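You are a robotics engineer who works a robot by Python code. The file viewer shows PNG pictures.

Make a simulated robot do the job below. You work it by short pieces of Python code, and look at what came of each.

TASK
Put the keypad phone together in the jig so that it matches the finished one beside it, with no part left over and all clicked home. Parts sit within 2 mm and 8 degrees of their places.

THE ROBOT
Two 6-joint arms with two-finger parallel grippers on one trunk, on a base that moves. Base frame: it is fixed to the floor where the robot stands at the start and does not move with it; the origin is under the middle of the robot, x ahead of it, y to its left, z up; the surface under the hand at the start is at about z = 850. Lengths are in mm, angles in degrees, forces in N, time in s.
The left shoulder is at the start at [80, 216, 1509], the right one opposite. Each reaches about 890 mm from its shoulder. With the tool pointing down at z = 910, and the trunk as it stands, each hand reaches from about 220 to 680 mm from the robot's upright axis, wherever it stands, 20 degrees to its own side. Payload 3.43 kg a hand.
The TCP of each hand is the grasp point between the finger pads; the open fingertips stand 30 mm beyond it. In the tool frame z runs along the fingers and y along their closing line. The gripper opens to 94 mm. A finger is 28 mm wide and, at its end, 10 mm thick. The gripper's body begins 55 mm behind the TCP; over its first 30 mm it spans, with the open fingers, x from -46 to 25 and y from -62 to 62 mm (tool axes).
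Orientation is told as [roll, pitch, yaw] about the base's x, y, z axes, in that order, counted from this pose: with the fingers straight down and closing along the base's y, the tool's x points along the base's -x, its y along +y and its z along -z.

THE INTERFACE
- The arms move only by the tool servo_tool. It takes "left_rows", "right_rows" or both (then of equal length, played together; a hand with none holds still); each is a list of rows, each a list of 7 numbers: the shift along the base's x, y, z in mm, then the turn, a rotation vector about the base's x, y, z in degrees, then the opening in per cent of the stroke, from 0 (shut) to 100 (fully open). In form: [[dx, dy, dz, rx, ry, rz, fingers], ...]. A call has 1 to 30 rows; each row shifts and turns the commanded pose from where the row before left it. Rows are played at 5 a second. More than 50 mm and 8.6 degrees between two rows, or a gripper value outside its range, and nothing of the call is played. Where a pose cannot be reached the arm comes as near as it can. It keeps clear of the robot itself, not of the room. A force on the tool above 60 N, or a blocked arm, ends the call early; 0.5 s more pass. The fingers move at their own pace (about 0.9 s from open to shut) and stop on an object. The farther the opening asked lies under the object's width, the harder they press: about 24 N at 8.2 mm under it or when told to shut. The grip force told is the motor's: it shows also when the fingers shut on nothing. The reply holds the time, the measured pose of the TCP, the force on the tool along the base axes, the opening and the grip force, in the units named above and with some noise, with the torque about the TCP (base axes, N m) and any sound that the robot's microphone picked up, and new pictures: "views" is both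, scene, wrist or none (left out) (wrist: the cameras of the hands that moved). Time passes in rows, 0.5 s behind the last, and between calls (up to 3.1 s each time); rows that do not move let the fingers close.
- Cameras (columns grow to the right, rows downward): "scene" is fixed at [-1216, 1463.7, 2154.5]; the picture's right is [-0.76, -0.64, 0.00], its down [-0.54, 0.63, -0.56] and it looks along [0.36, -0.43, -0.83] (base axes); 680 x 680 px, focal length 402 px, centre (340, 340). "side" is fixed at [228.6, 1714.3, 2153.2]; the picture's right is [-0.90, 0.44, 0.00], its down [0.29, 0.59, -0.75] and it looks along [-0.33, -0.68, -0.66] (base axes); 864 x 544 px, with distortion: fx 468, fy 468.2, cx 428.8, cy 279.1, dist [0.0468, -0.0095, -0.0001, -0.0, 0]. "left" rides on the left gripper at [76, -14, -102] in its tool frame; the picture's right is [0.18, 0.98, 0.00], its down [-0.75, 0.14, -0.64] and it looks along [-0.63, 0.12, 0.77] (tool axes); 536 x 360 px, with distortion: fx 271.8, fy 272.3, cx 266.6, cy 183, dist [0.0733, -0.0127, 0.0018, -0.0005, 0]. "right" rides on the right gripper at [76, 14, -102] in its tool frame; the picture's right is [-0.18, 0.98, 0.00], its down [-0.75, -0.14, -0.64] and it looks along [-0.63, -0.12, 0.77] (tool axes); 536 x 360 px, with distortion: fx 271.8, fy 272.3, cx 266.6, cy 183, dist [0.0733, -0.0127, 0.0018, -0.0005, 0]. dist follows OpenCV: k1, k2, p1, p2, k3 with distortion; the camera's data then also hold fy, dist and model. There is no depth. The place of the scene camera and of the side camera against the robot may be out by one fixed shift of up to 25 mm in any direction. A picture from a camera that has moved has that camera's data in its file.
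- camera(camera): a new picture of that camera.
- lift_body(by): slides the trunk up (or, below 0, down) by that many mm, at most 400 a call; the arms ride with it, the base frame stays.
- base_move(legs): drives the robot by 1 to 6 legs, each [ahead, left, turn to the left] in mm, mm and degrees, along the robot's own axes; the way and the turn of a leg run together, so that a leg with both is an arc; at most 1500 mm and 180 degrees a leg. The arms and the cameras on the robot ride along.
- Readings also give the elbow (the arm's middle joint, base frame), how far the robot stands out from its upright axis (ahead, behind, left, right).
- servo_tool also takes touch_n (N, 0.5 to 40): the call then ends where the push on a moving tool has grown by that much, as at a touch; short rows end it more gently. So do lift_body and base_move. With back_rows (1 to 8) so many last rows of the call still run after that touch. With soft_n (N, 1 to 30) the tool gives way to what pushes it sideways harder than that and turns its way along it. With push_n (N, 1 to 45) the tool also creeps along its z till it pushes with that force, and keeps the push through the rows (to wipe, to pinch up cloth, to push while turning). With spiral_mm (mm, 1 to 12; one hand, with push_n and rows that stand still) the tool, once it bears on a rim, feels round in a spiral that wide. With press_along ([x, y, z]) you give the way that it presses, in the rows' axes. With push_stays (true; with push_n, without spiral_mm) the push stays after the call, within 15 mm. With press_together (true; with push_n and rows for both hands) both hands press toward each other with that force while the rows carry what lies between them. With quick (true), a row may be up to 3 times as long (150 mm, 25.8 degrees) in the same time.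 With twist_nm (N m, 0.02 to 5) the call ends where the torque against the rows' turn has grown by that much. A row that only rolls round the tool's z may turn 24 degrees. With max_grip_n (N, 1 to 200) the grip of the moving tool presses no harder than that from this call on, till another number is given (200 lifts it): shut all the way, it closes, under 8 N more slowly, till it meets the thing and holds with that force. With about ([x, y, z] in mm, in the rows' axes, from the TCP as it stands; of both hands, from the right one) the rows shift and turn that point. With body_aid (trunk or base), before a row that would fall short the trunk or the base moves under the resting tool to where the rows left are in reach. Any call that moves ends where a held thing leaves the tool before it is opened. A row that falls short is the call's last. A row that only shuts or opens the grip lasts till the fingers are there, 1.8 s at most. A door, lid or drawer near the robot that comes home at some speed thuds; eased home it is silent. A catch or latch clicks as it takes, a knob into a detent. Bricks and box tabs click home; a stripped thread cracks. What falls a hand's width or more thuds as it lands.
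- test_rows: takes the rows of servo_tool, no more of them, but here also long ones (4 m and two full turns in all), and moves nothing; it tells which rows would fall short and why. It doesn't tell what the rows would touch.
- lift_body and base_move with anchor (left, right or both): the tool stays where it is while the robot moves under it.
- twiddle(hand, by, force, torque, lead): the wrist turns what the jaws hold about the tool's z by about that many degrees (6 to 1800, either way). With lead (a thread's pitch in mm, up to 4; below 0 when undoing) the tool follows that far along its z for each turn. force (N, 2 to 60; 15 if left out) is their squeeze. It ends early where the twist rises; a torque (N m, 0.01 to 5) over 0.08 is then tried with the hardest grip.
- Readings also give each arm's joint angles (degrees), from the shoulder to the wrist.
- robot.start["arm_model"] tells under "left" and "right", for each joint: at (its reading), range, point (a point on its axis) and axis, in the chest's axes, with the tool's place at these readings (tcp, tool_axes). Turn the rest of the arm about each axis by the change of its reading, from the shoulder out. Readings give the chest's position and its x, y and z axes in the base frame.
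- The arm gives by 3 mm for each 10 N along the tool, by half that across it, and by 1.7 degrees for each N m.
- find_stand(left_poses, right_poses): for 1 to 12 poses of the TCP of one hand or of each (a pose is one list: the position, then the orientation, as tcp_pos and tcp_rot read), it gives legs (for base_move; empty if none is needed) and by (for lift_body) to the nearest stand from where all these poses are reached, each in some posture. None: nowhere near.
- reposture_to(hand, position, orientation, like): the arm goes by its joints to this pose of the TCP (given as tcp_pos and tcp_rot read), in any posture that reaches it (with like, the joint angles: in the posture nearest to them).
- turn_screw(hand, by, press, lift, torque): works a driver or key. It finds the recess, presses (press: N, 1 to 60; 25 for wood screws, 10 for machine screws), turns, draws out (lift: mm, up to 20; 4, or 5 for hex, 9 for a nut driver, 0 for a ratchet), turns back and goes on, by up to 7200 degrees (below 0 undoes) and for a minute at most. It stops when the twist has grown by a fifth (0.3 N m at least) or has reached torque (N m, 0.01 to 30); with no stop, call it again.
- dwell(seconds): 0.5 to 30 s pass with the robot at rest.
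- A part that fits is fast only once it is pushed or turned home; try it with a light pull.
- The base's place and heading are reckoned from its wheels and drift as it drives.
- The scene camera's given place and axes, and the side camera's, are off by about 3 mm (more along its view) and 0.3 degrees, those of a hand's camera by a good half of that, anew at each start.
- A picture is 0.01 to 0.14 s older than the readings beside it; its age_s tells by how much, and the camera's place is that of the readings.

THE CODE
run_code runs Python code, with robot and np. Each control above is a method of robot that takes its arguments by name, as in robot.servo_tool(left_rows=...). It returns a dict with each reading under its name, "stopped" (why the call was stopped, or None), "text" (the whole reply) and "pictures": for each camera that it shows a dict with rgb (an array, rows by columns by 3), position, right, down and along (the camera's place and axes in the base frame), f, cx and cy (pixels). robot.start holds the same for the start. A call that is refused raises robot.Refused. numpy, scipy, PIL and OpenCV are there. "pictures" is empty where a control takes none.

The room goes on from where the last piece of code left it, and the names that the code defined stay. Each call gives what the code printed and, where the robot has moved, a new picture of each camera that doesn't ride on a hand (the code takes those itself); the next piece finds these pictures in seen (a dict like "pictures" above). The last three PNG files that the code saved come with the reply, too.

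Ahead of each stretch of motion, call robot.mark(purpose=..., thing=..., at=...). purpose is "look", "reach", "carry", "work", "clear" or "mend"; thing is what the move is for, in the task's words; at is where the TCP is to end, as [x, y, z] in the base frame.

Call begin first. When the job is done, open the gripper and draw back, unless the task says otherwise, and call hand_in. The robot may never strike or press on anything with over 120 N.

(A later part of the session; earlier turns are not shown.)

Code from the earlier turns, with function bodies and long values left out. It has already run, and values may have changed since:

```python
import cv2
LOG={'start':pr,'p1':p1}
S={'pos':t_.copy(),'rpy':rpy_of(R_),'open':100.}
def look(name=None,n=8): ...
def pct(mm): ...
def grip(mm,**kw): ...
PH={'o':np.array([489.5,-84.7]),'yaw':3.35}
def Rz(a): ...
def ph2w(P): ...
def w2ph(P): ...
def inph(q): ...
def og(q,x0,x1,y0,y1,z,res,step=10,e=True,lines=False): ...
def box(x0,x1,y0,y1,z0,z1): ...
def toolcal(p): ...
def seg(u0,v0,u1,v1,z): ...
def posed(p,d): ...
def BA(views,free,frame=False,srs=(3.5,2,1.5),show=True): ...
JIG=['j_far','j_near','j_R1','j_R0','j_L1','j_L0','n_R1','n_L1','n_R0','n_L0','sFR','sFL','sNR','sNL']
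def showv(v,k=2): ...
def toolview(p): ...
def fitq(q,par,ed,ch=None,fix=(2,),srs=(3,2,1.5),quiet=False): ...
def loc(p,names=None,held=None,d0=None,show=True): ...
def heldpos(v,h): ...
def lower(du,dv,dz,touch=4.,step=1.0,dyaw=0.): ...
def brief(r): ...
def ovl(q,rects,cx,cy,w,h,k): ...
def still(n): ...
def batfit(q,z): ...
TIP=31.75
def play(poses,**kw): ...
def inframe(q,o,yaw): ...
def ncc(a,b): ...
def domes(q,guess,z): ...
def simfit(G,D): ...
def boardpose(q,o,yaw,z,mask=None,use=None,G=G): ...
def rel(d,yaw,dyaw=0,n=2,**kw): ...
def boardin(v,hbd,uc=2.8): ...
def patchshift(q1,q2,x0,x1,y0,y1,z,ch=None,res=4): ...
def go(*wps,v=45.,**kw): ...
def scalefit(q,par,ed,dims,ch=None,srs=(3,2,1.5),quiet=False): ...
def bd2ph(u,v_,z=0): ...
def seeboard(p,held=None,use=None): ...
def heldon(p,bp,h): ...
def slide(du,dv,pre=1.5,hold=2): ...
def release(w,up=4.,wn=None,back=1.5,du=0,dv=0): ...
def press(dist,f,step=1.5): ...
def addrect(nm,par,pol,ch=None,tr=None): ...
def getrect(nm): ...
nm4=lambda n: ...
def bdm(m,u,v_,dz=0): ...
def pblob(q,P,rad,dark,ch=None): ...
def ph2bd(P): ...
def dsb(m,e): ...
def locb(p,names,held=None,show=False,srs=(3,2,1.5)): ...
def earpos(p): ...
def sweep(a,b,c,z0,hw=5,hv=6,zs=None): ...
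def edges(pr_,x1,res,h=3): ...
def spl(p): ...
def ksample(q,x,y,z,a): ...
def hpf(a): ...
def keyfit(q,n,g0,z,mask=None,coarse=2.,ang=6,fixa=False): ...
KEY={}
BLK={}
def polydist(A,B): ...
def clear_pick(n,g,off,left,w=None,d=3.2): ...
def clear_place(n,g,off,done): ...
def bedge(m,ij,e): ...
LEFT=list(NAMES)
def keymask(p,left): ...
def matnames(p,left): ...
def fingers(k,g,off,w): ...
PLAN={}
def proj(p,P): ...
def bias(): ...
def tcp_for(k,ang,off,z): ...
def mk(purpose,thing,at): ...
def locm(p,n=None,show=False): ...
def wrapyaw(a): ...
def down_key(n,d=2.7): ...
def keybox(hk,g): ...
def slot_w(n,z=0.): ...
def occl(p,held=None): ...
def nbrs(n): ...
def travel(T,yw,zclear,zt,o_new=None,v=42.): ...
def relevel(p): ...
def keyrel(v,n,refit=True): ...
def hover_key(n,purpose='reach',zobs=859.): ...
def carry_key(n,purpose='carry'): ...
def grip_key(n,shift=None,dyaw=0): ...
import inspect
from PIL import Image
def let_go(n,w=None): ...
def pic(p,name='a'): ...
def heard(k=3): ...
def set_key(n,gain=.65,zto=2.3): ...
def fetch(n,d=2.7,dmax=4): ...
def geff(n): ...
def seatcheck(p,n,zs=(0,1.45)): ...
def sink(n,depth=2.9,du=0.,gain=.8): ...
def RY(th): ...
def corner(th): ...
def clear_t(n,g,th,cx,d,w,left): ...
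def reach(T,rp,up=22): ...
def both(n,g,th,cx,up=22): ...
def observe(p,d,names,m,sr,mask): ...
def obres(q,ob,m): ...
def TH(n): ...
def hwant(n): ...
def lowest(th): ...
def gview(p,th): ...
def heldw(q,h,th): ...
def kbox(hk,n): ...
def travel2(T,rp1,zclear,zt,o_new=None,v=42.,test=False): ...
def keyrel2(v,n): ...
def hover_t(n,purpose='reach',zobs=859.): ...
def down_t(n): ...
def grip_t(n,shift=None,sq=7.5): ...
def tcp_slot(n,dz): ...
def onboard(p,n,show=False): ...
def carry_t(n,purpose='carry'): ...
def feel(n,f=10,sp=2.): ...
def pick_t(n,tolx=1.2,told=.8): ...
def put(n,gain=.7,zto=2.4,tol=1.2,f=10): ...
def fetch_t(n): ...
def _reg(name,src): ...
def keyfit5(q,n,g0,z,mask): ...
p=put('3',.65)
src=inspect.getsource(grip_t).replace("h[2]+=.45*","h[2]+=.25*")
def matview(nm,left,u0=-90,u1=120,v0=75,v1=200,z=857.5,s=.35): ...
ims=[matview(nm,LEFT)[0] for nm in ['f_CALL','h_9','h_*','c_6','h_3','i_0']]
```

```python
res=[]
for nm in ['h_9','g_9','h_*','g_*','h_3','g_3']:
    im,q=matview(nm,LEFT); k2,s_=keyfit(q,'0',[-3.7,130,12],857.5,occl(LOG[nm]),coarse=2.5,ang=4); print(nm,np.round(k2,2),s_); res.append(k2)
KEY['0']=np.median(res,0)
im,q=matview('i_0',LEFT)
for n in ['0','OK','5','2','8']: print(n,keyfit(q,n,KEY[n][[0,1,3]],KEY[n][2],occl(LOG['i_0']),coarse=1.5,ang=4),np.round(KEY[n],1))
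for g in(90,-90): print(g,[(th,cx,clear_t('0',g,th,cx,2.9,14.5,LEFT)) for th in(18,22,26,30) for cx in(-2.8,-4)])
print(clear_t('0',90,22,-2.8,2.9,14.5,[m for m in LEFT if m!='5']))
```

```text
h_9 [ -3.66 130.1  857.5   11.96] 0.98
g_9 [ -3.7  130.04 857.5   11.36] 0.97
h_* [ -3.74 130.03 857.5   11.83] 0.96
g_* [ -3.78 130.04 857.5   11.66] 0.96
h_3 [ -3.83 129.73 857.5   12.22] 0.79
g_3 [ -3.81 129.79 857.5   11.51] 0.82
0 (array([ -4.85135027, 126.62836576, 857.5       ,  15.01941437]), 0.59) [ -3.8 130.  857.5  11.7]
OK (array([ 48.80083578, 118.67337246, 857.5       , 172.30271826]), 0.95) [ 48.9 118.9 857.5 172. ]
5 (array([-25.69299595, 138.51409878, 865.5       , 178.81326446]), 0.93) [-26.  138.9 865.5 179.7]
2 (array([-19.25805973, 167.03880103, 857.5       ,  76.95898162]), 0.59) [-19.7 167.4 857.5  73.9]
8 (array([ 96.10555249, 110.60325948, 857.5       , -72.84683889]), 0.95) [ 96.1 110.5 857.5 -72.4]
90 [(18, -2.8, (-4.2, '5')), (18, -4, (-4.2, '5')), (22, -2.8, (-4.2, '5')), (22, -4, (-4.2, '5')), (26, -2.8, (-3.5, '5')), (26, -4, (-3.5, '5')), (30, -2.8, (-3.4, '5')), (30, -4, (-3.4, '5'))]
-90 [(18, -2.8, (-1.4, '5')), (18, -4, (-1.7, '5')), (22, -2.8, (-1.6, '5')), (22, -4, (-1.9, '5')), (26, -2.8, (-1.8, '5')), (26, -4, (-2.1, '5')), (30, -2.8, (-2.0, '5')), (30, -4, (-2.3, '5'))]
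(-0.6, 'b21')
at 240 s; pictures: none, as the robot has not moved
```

```python
print(BLK[(2,1)])
def hover_t(n,purpose='reach',zobs=859.,zt=912.,zc=908.5):
    pl_=PLAN[n]; k=KEY[n]; a=wrapyaw(k[3]+pl_['g']+pl_['dy'])+PH['yaw']; Tg=ph2w(k[:3])-Rz(a)@hwant(n)
    T=Tg+[0,0,pl_['d']+4+max(0,zobs-k[2])]-bias(); mk(purpose,'key '+n,Tg); ex=max(lowest(TH(n)),lowest(S['rpy'][1]))-TIP
    travel2(T,[0,-TH(n),a],zc+lowest(S['rpy'][1])-TIP,zt+ex,pct(pl_['w'])); print(heard(2))
    p=look('h_'+n); keyrel2(locm(p),n); relevel(p); return p
_keyrel=keyrel
def keyrel(v,n,refit=True):
    q=v['q']; k=KEY[n]
    S['match']=keyfit(inph(q),n,k[[0,1,3]],k[2],occl(v['p']),coarse=1.5,ang=4)[1]
    return _keyrel(v,n)
def hwant(n):
    pl_=PLAN[n]
    return (corner(pl_['th'])+[-pl_['cx'],0,pl_['d']] if TH(n) else np.array([pl_['off'],0,pl_['d']-TIP]))+[0,pl_.get('oy',0),0]
def fetch_t(n,**kw):
    p=hover_t(n,**kw)
    if np.abs(S['h'][:2]-hwant(n)[:2]).max()>3.5 or S['match']<.75: print('CHECK'); return p
    p,ok=pick_t(n)
    if ok: p=carry_t(n)
    return p
p=hover_t('5',zt=905.,zc=901.); pic(p)
```

```text
[ 15.9 139.  859.    0.    6.   10. ]
t 241.8 | pos [457.4, 53.3, 906.3] F [-0.3, 0.6, -0.2] T [-0.01, 0.0, -0.02] w 14.6 gf 0.0 q6 -91.3 trunk 80.0
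[]
cam-read [-1.45 -1.18  0.64] read-cmd [2.37 1.65 1.6 ] rpy cam [ -0.11 -19.98  93.3 ] read [ -0.1 -19.9  93.1]
 mat fix: n 35 d [-0.84 -0.74 -1.71  0.16  0.03 -0.07] true-cmd [ 1.52  0.92 -0.11]
 key 5 [ 0.11 -0.13  0.    0.25] match 0.95
 key in hand [ -0.04  -0.33 -39.09  -0.15] wanted [  0.9    0.   -31.72] | near corner from key top [-2.16  0.28  4.46]
at 242 s; pictures: scene, side, a.png
```

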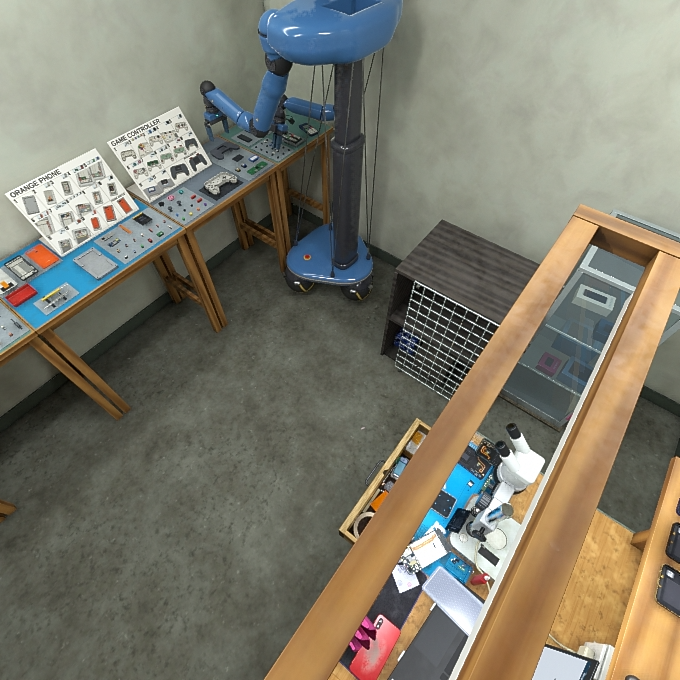

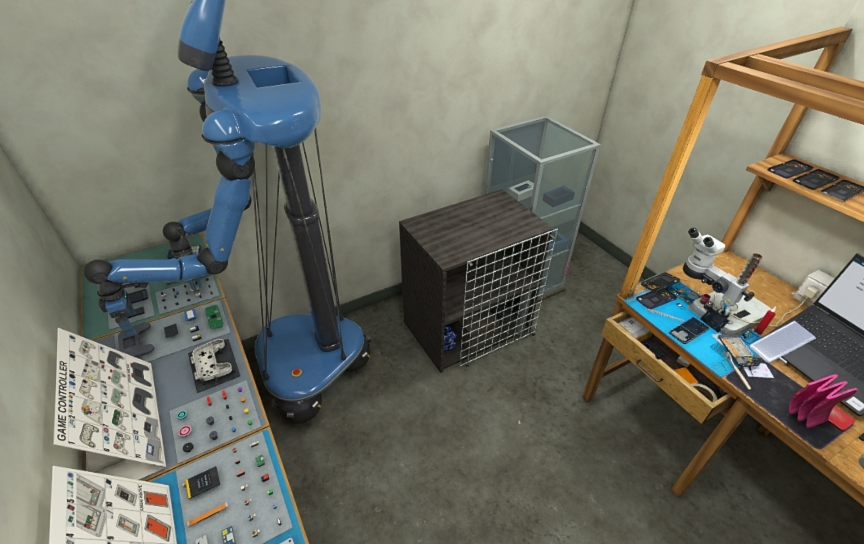

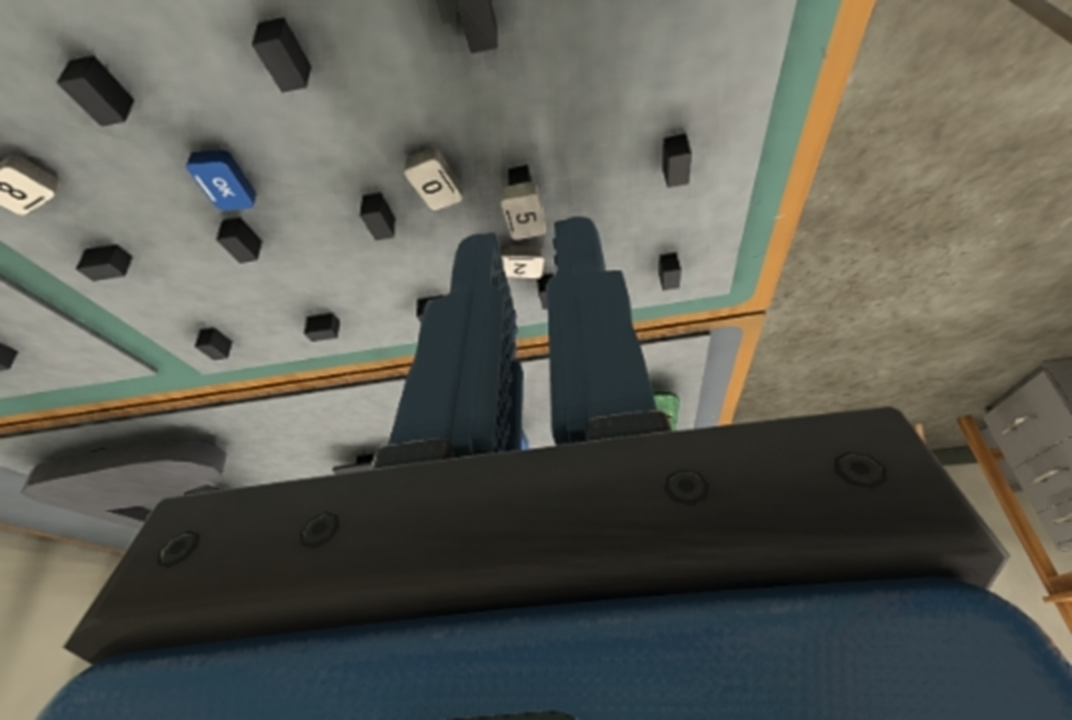

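```python
p,ok=pick_t('5')
if ok: p=carry_t('5')
pic(p)
```

```text
t 243.1 | pos [457.3, 52.1, 897.8] F [0.5, -0.3, -0.5] T [0.0, -0.03, 0.0] w 14.6 gf 0.1 q6 -90.2 trunk 80.0
cam-read [-0.83 -1.42  0.41] read-cmd [2.09 0.74 0.09] rpy cam [ -0.14 -19.96  93.22] read [ -0.1 -19.9  93.1]
 mat fix: n 38 d [-0.85 -1.4  -0.19  0.2   0.09  0.02] true-cmd [ 1.24 -0.66 -0.09]
 key 5 [0.01 0.04 0.   0.06] match 0.93
 key in hand [  1.85  -0.55 -32.11  -0.13] wanted [  0.9    0.   -31.72] | near corner from key top [-4.05  0.52 -2.52]
t 244.3 | pos [455.3, 53.2, 897.9] F [-1.3, 0.0, -0.2] T [0.0, 0.01, 0.0] w 8.6 gf 17.2 q6 -90.2 trunk 80.0
cam-read [ 0.61 -2.37  0.54] read-cmd [0.09 1.84 0.19] rpy cam [ -0.1  -19.93  93.16] read [  0.  -19.9  93.1]
 width 8.6 held [  2.15  -0.14 -31.99  92.91] match 0.96 corner from key top [-4.45  0.14 -2.63]
t 250.5 | pos [464.4, -82.7, 913.4] F [-0.2, -0.2, 0.1] T [0.0, -0.02, 0.01] w 8.6 gf 16.8 q6 -114.2 trunk 80.0
cam-read [-2.27  0.25 -0.1 ] read-cmd [3.41 1.15 0.05] rpy cam [ 6.000e-02 -2.004e+01 -8.693e+01] read [  0.1 -19.8 -86.8]
 board [-2.78  0.35 -0.23] n 25 ['KEND', 'KCALL', 'K*', 'K7', 'K4', 'K1'] | slip [-0.12  0.01 -0.83] 0.93 | KEY OFF SEAT [0.86 1.68 7.89] yaw 0.03 | true-cmd [ 1.83  2.18 -1.5 ]
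at 251 s; pictures: scene, side, a.png
```

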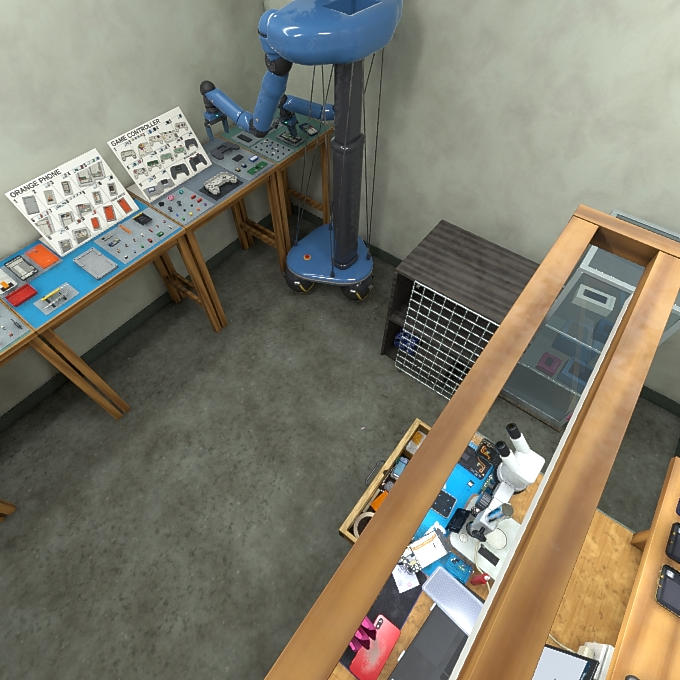

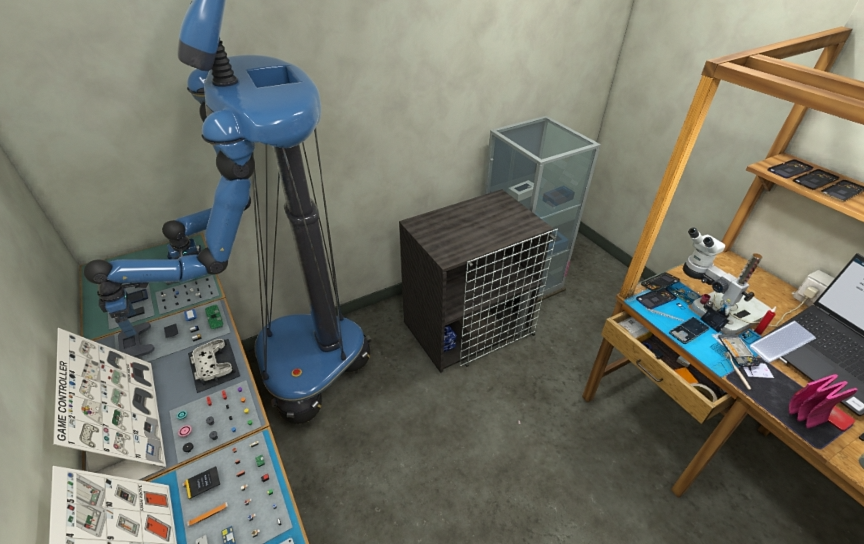

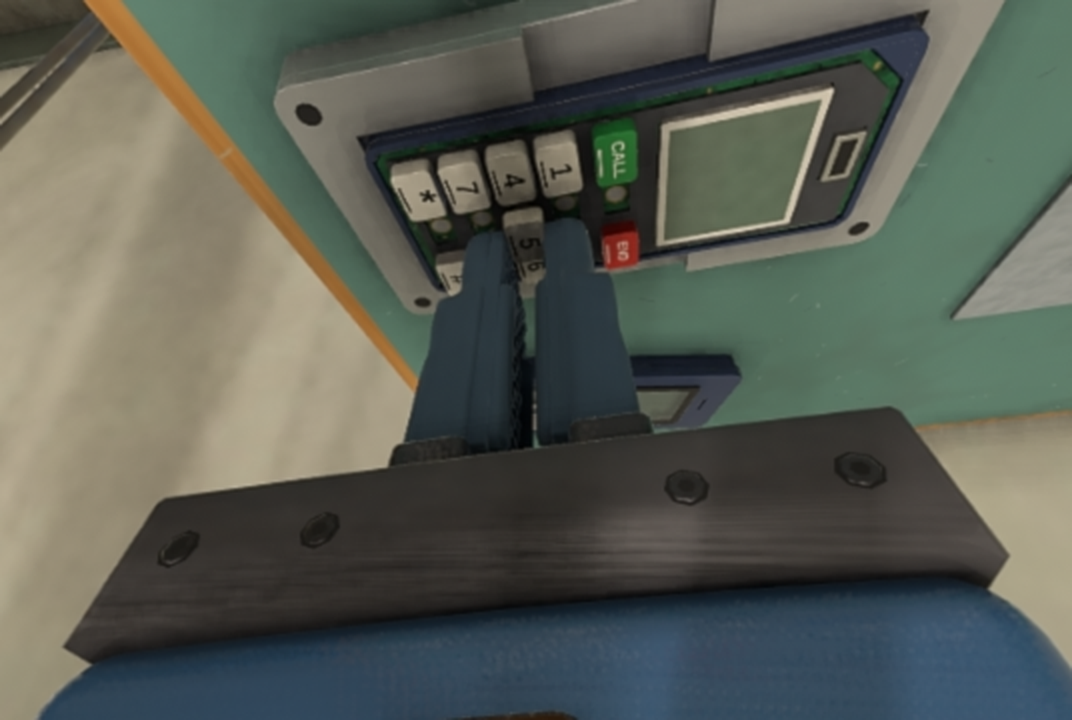

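```python
p=put('5',.8); pic(p)
```

```text
t 251.7 | pos [461.4, -83.8, 907.8] F [0.2, 0.2, 0.0] T [0.01, -0.02, 0.03] w 8.6 gf 16.4 q6 -113.4 trunk 80.0
cam-read [-0.25  0.33 -0.5 ] read-cmd [ 1.01  1.43 -0.06] rpy cam [  0.13 -19.89 -86.87] read [  0.1 -19.8 -86.8]
 board [-2.71  0.12 -0.12] n 23 ['KEND', 'KCALL', 'K*', 'K7', 'K4', 'K1'] | slip [-0.12  0.01 -0.83] 0.94 | KEY OFF SEAT [-0.52  0.75  3.27] yaw -0.04 | true-cmd [ 1.16  2.18 -0.62]
t 253.4 | pos [463.3, -83.1, 904.8] F [-0.5, -0.7, 2.6] T [-0.03, -0.05, -0.01] w 8.6 gf 16.8 q6 -112.8 trunk 80.0
   >> the right tool went since the first touch: [0.0, -0.3, 0.2] | heard: snap | stopped in row 2 (right hand): it sank and bears again, or is held from two sides; the commanded pose is now the measured one
cam-read [-0.51 -1.66 -0.5 ] read-cmd [0. 0. 0.] rpy cam [ 5.000e-02 -2.004e+01 -8.683e+01] read [  0.1 -19.8 -86.8]
 board [-2.82  0.37 -0.22] n 21 ['KEND', 'KCALL', 'K*', 'K7', 'K4', 'K1'] | slip [-0.06 -0.01 -0.29] 0.95 | KEY OFF SEAT [-0.01  0.01 -0.46] yaw 0.06 | true-cmd [-1.27 -0.3  -1.3 ]
SNAP True
at 253 s; pictures: scene, side, a.png
```

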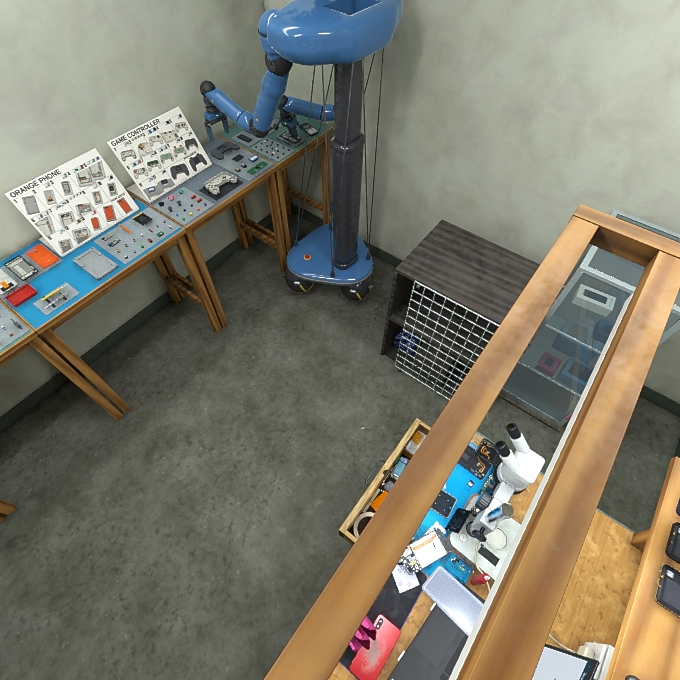

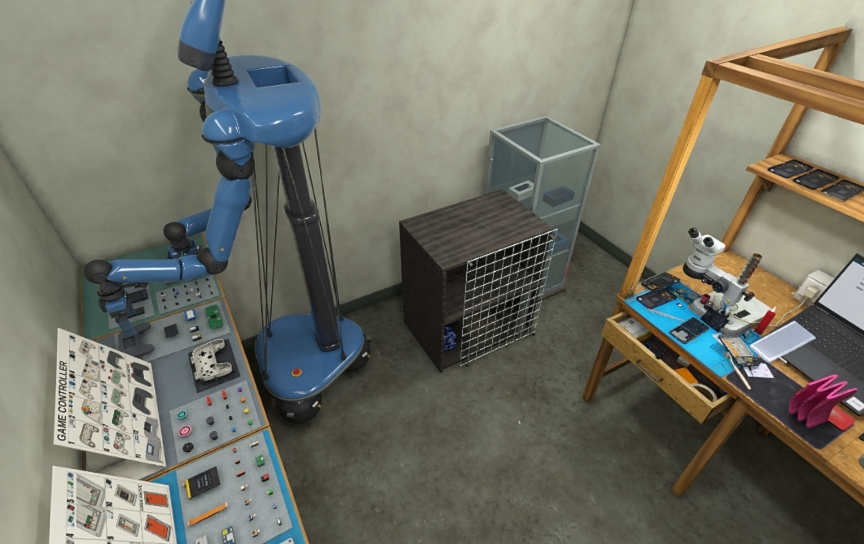

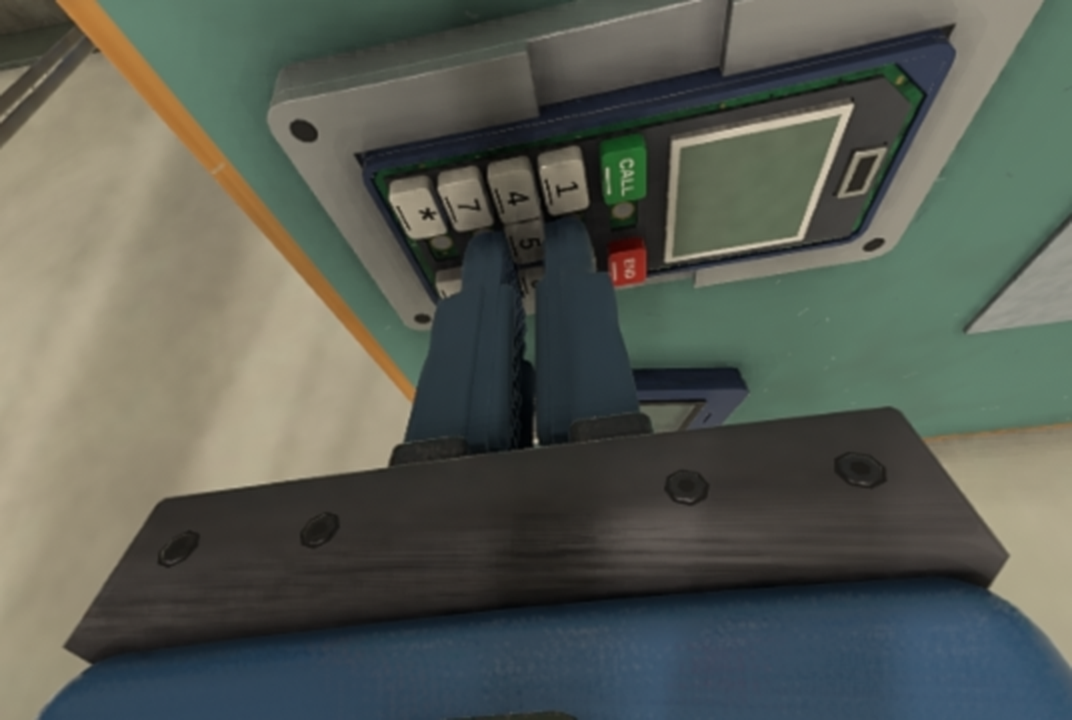

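```python
PLAN['OK'].update(d=2.6,cx=-2.8,th=19)
let_go('5',14.5)
p=fetch_t('OK',zc=907.5); pic(p)
```

```text
t 254.4 | pos [462.1, -83.6, 904.6] F [0.3, -0.6, 0.3] T [-0.01, 0.0, 0.01] w 15.2 gf 0.0 q6 -112.6 trunk 80.0
t 256.8 | pos [533.1, 37.6, 897.9] F [1.1, -0.7, 0.4] T [-0.01, -0.01, -0.01] w 15.2 gf 0.0 q6 -108.9 trunk 80.0
[]
cam-read [-0.21 -1.06  0.76] read-cmd [0.4  0.56 0.32] rpy cam [ 3.000e-02 -1.882e+01 -9.466e+01] read [  0.2 -18.7 -94.7]
 mat fix: n 39 d [-0.22  0.47 -0.83 -0.3   0.02  0.07] true-cmd [ 0.18  1.03 -0.5 ]
 key OK [-0.04  0.37  0.    0.74] match 0.95
 key in hand [  0.58  -0.18 -39.57  -0.06] wanted [ -0.1    0.   -31.98] | near corner from key top [-3.4   0.2   4.99]
t 258.3 | pos [533.1, 37.1, 890.2] F [-0.2, -0.3, 0.0] T [0.03, 0.02, 0.02] w 15.2 gf 0.0 q6 -107.5 trunk 80.0
cam-read [-0.49 -0.52  0.75] read-cmd [0.56 0.26 0.44] rpy cam [ 6.000e-02 -1.876e+01 -9.462e+01] read [  0.2 -18.7 -94.7]
 mat fix: n 39 d [-0.27  0.47 -0.93 -0.35 -0.    0.02] true-cmd [ 0.28  0.73 -0.49]
 key OK [ 0.01 -0.06  0.    0.93] match 0.93
 key in hand [  0.12  -0.15 -31.77  -0.04] wanted [ -0.1    0.   -31.98] | near corner from key top [-2.96  0.2  -2.81]
t 259.6 | pos [533.5, 37.3, 890.1] F [-0.3, 0.3, 1.1] T [-0.03, 0.02, -0.01] w 9.0 gf 17.3 q6 -107.5 trunk 80.0
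cam-read [-0.55 -0.44  0.81] read-cmd [0.96 0.46 0.34] rpy cam [ 1.000e-02 -1.879e+01 -9.460e+01] read [  0.1 -18.7 -94.7]
 width 9.0 held [-6.000e-02  1.200e-01 -3.148e+01 -9.184e+01] match 0.91 corner from key top [-2.84 -0.12 -3.09]
t 266.6 | pos [489.4, -85.2, 915.3] F [0.5, -0.6, 0.5] T [-0.02, -0.01, -0.01] w 9.0 gf 17.0 q6 -101.7 trunk 80.0
t 267.3 | pos [488.9, -84.4, 914.6] F [-0.4, 0.7, 0.1] T [-0.01, 0.01, 0.03] w 9.0 gf 17.3 q6 -101.4 trunk 80.0
cam-read [-0.59 -0.52 -0.28] read-cmd [1.07 0.5  1.52] rpy cam [  0.35 -19.    93.18] read [  0.4 -18.8  93.2]
 board [-2.72  0.28 -0.1 ] n 23 ['K*', 'K#', 'K7', 'K4', 'K5'] | slip [-0.08  0.01  1.44] 0.9 | KEY OFF SEAT [ 0.2  -1.63  9.87] yaw 0.0 | true-cmd [ 0.9  -1.02  0.26]
 relevel [0.38 0.1  0.06]
at 267 s; pictures: scene, side, a.png
```

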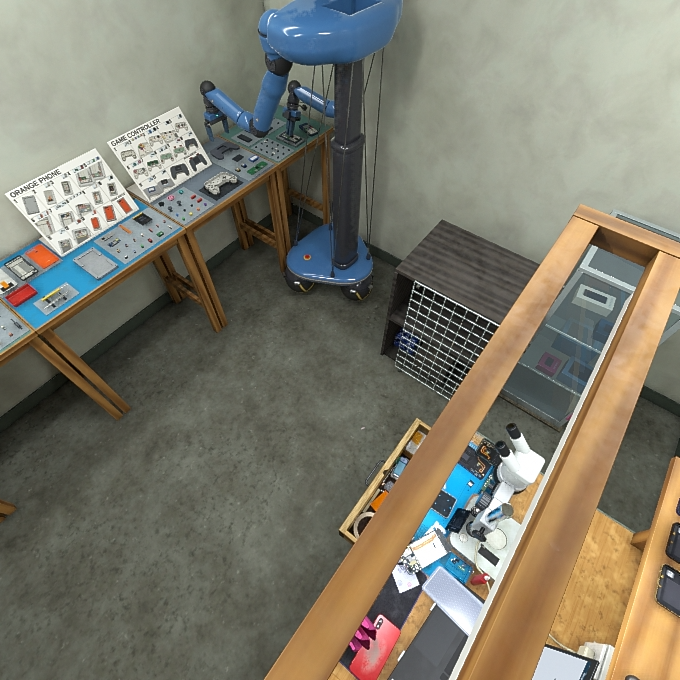

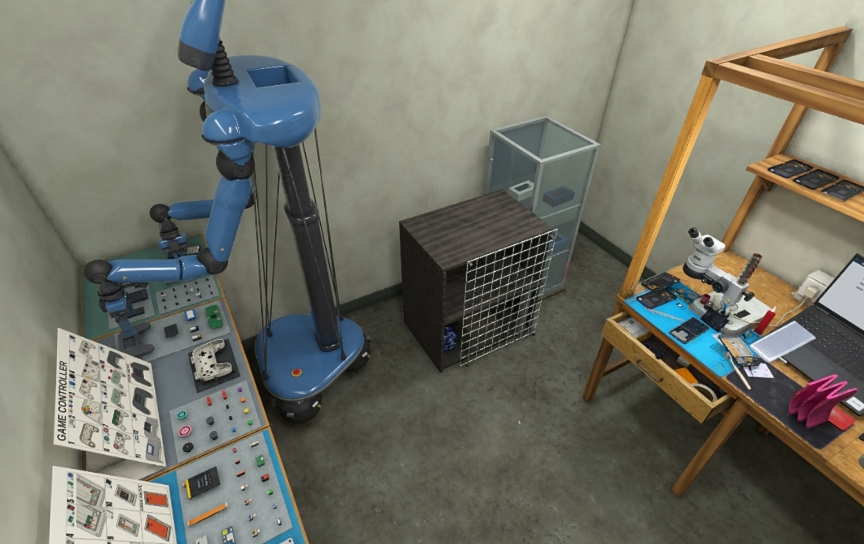

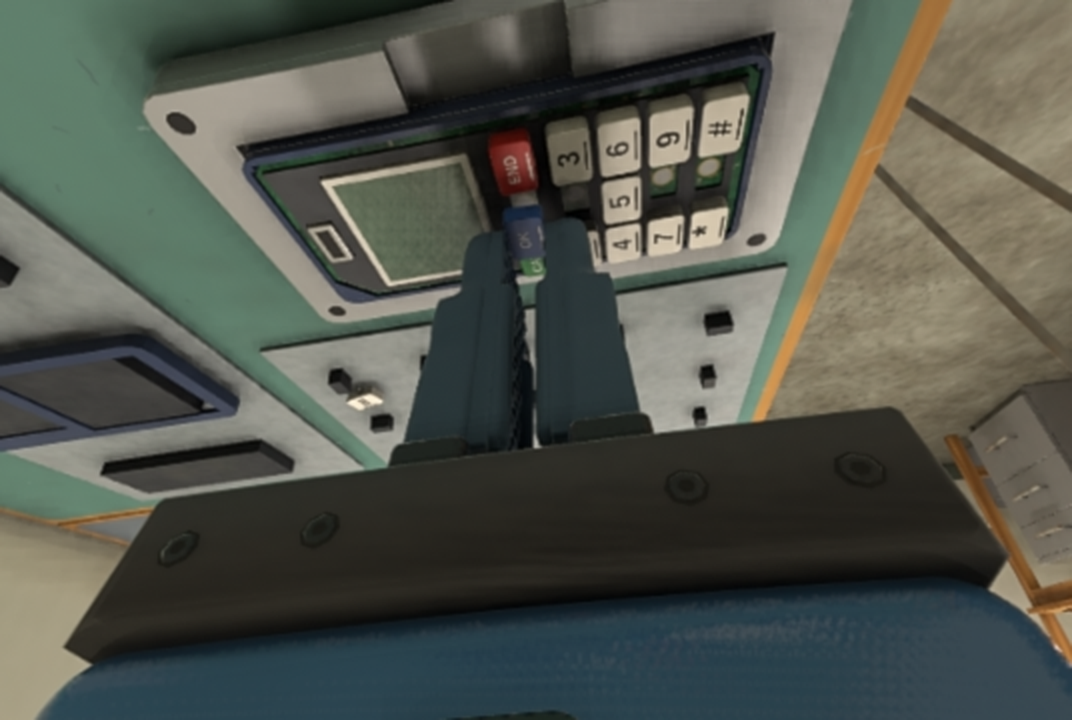

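```python
p=put('OK',.75); pic(p)
```

```text
t 268.4 | pos [489.1, -83.2, 906.3] F [0.3, -0.1, -0.2] T [0.0, 0.01, -0.01] w 9.0 gf 16.9 q6 -100.1 trunk 80.0
cam-read [-0.86 -0.56  1.13] read-cmd [1.5  0.48 0.7 ] rpy cam [  0.5  -18.81  93.25] read [  0.6 -18.7  93.2]
 board [-2.72  0.41 -0.01] n 28 ['KEND', 'K9', 'K*', 'K6', 'K#', 'K7', 'K4', 'K3', 'K5'] | slip [-0.09  0.01  1.46] 0.9 | KEY OFF SEAT [-0.19  0.15  2.79] yaw -0.1 | true-cmd [ 0.66 -0.39  0.64]
t 270.1 | pos [488.4, -83.3, 905.0] F [-1.1, -1.5, 0.5] T [-0.02, 0.02, 0.05] w 9.0 gf 17.5 q6 -99.8 trunk 80.0
   >> the right tool went since the first touch: [0.2, -0.3, 0.4] | heard: snap | stopped in row 2 (right hand): it sank and bears again, or is held from two sides; the commanded pose is now the measured one
cam-read [ 0.55 -0.96  0.63] read-cmd [0. 0. 0.] rpy cam [  0.51 -18.81  93.24] read [  0.5 -18.6  93.2]
 board [-2.78  0.46 -0.02] n 27 ['KEND', 'K9', 'K*', 'K6', 'K#', 'K7', 'K4', 'K3', 'K5'] | slip [0.08 0.07 1.21] 0.87 | KEY OFF SEAT [ 0.18 -0.23  0.36] yaw -0.04 | true-cmd [ 0.18 -1.06 -1.18]
SNAP True
at 270 s; pictures: scene, side, a.png
```

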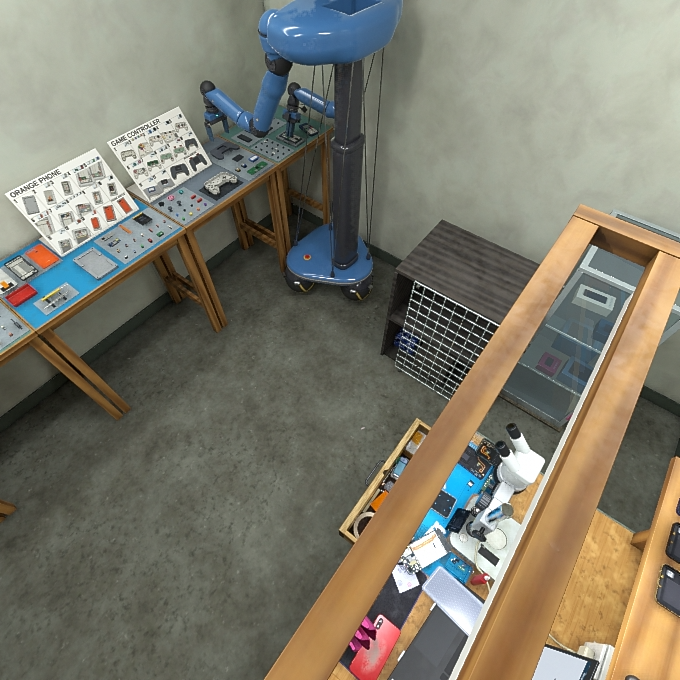

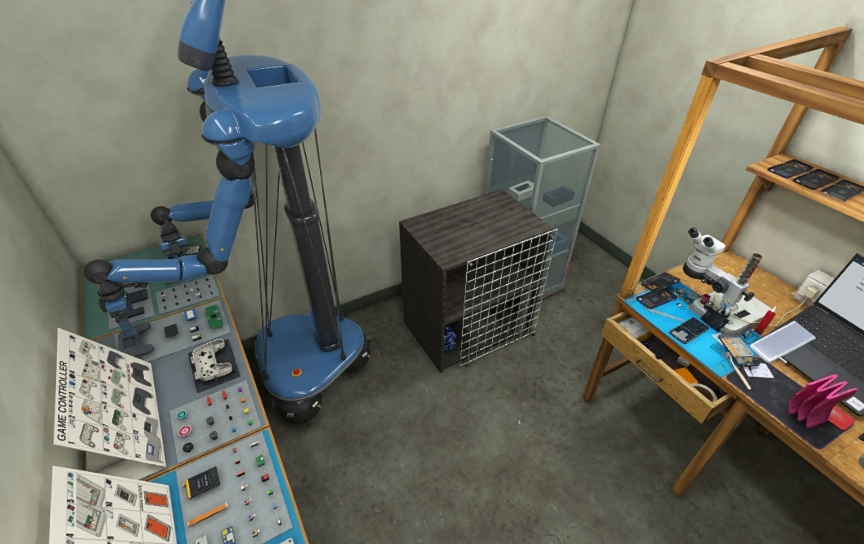

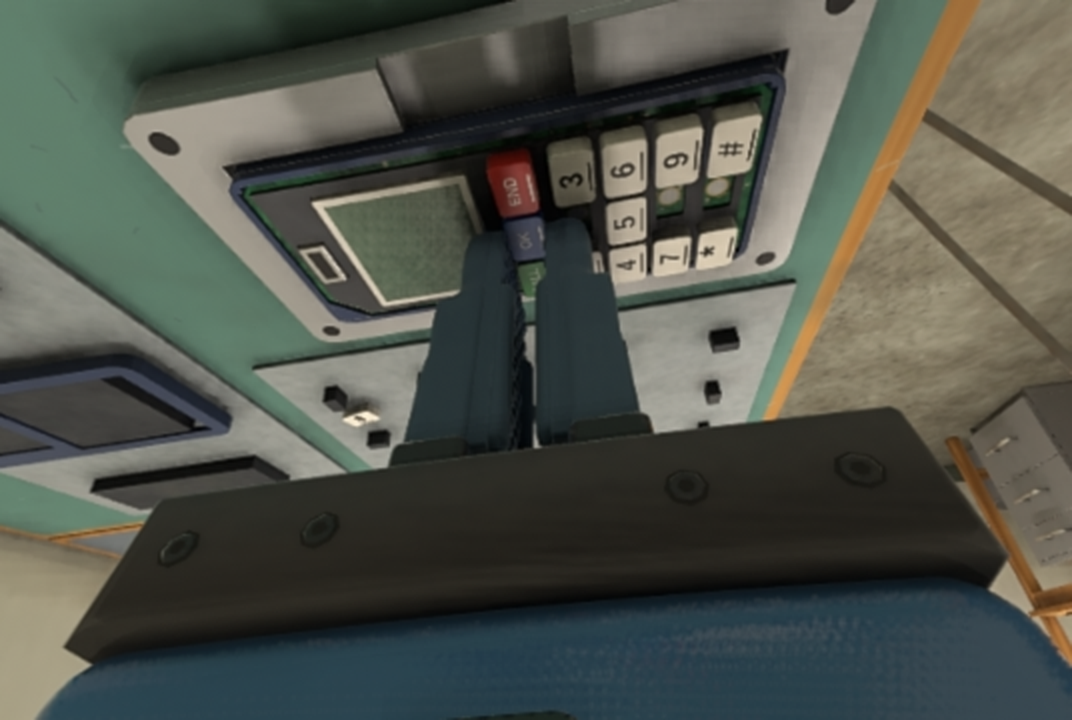

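```python
PLAN['0'].update(w=12.7,th=22,cx=-3.0,d=2.8)
let_go('OK',15.8)
p=hover_t('0','reach',zobs=858.3); pic(p)
```

```text
t 270.8 | pos [489.0, -82.8, 903.9] F [-0.2, -0.4, 1.0] T [0.02, -0.01, 0.04] w 15.7 gf 0.2 q6 -99.6 trunk 80.0
t 273.1 | pos [479.5, 43.5, 898.0] F [0.2, 0.4, 0.7] T [0.01, 0.04, 0.02] w 12.9 gf 0.0 q6 -93.8 trunk 80.0
[]
cam-read [ 0.56 -1.76 -0.56] read-cmd [-0.49  0.21  1.02] rpy cam [ -0.19 -21.89 105.05] read [ -0.2 -21.8 104.9]
 mat fix: n 39 d [ 0.11 -0.91 -1.5   0.14  0.11  0.08] true-cmd [-0.38 -0.7  -0.48]
 key 0 [ 0.09 -0.19  0.    0.64] match 0.91
 key in hand [ 2.29e+00 -5.90e-01 -3.90e+01 -1.00e-02] wanted [  1.91   0.   -31.88] | near corner from key top [-3.34  0.53  4.32]
at 273 s; pictures: scene, side, a.png
```

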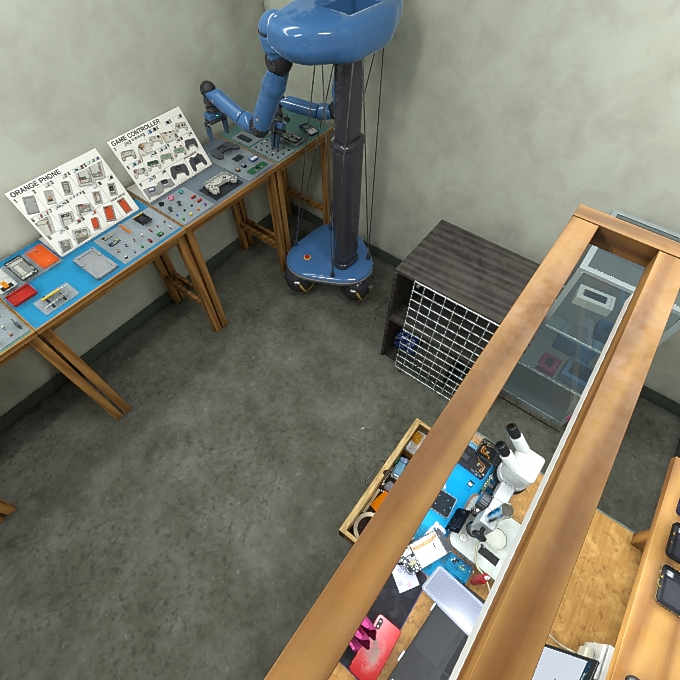

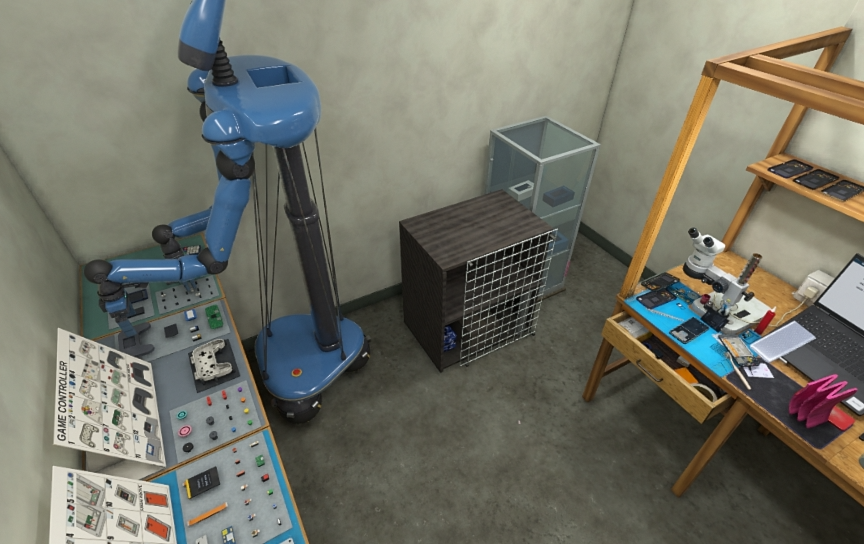

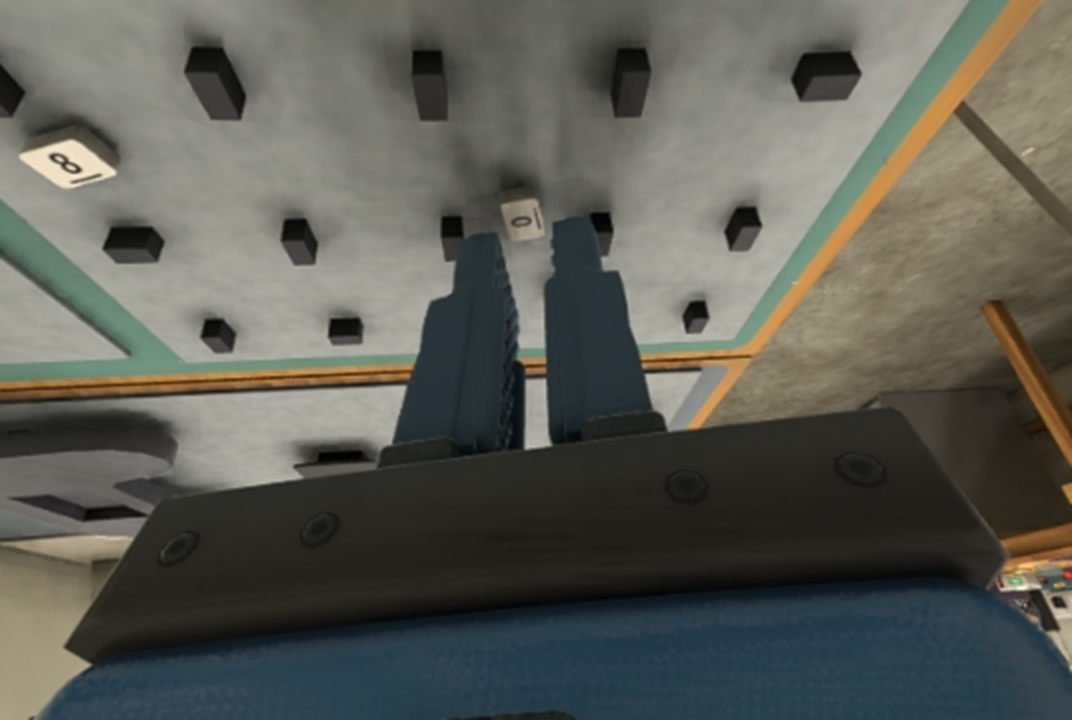

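```python
p,ok=pick_t('0')
if ok: p=carry_t('0')
pic(p)
```

```text
t 274.4 | pos [481.6, 44.3, 892.8] F [0.2, -0.1, 1.1] T [0.04, -0.03, 0.01] w 12.8 gf 0.0 q6 -93.0 trunk 80.0
   >> stopped in row 4 (right hand): the force on the tool changed by as much as was asked; the commanded pose now lies on the row's line, as far along as the tool got
cam-read [-2.45 -0.74 -0.3 ] read-cmd [1.3 0.8 0. ] rpy cam [-8.0000e-02 -2.1890e+01  1.0517e+02] read [ -0.3 -21.8 104.9]
 mat fix: n 38 d [-0.76 -0.86 -0.81  0.19 -0.01 -0.06] true-cmd [ 0.54 -0.07 -0.81]
 key 0 [0.06 0.02 0.   1.5 ] match 0.9
 key in hand [  1.8    0.75 -34.49  -0.05] wanted [  1.91   0.   -31.88] | near corner from key top [-2.85 -0.83 -0.19]
CHECK
at 274 s; pictures: scene, side, a.png
```

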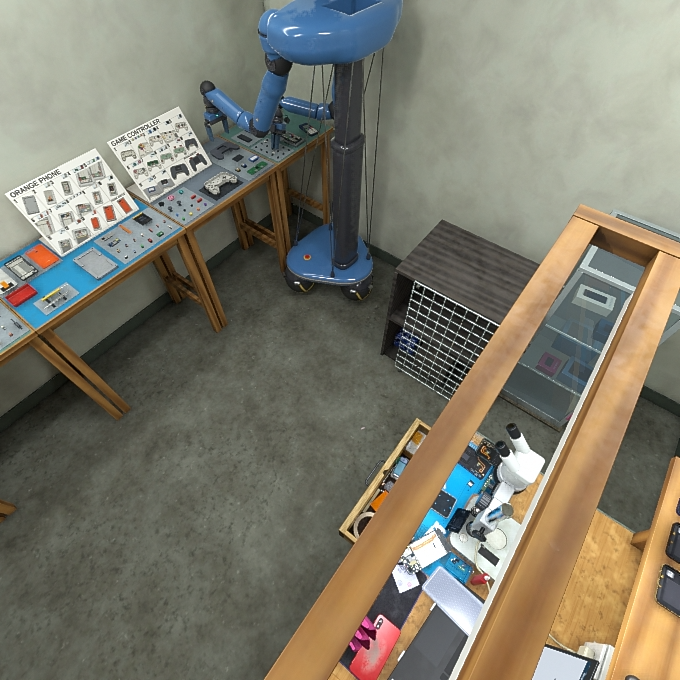

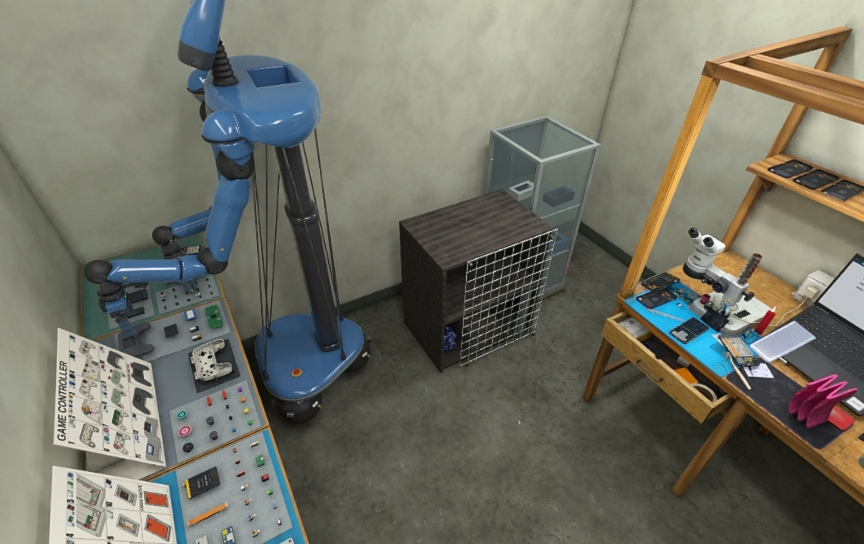

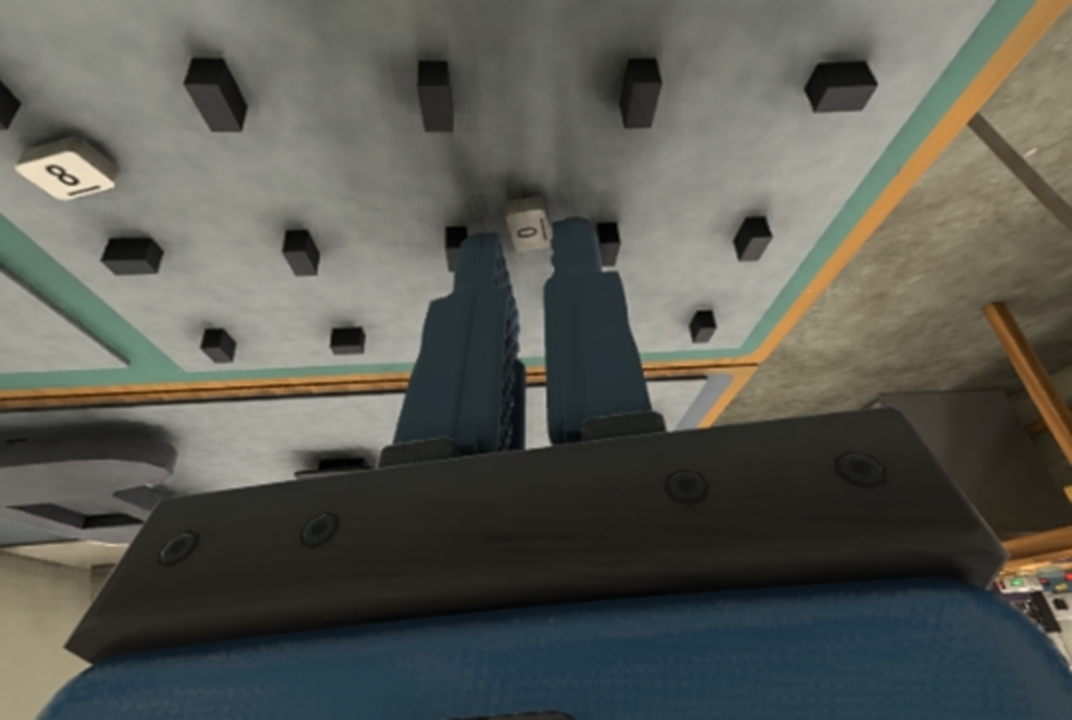

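```python
c=S['pos']; d=Rz(S['rpy'][2])@np.array([0,1.4,0]); rp=S['rpy']; o=S['open']
r=play([(c+d+[0,0,.4],rp,o),(c+d-[0,0,.8],rp,o),(c+d-[0,0,2.0],rp,o),(c+d-[0,0,2.7],rp,o)],touch_n=3.)
p=look('g2_0'); keyrel2(locm(p),'0'); pic(p)
```

```text
t 275.4 | pos [480.3, 44.6, 889.1] F [0.0, -0.7, -0.6] T [0.0, 0.0, -0.01] w 13.2 gf 0.0 q6 -92.4 trunk 80.0
cam-read [-1.37 -2.    1.64] read-cmd [ 1.35  1.46 -1.  ] rpy cam [ -0.16 -21.9  105.15] read [ -0.2 -21.8 104.9]
 mat fix: n 38 d [-1.16 -1.57 -0.46  0.18  0.06 -0.01] true-cmd [ 0.19 -0.11 -1.46]
 key 0 [-0.02  0.01  0.   -0.1 ] match 0.89
 key in hand [  1.77  -0.98 -31.14  -0.04] wanted [  1.91   0.   -31.88] | near corner from key top [-2.8   0.89 -3.55]
at 275 s; pictures: scene, side, a.png
```

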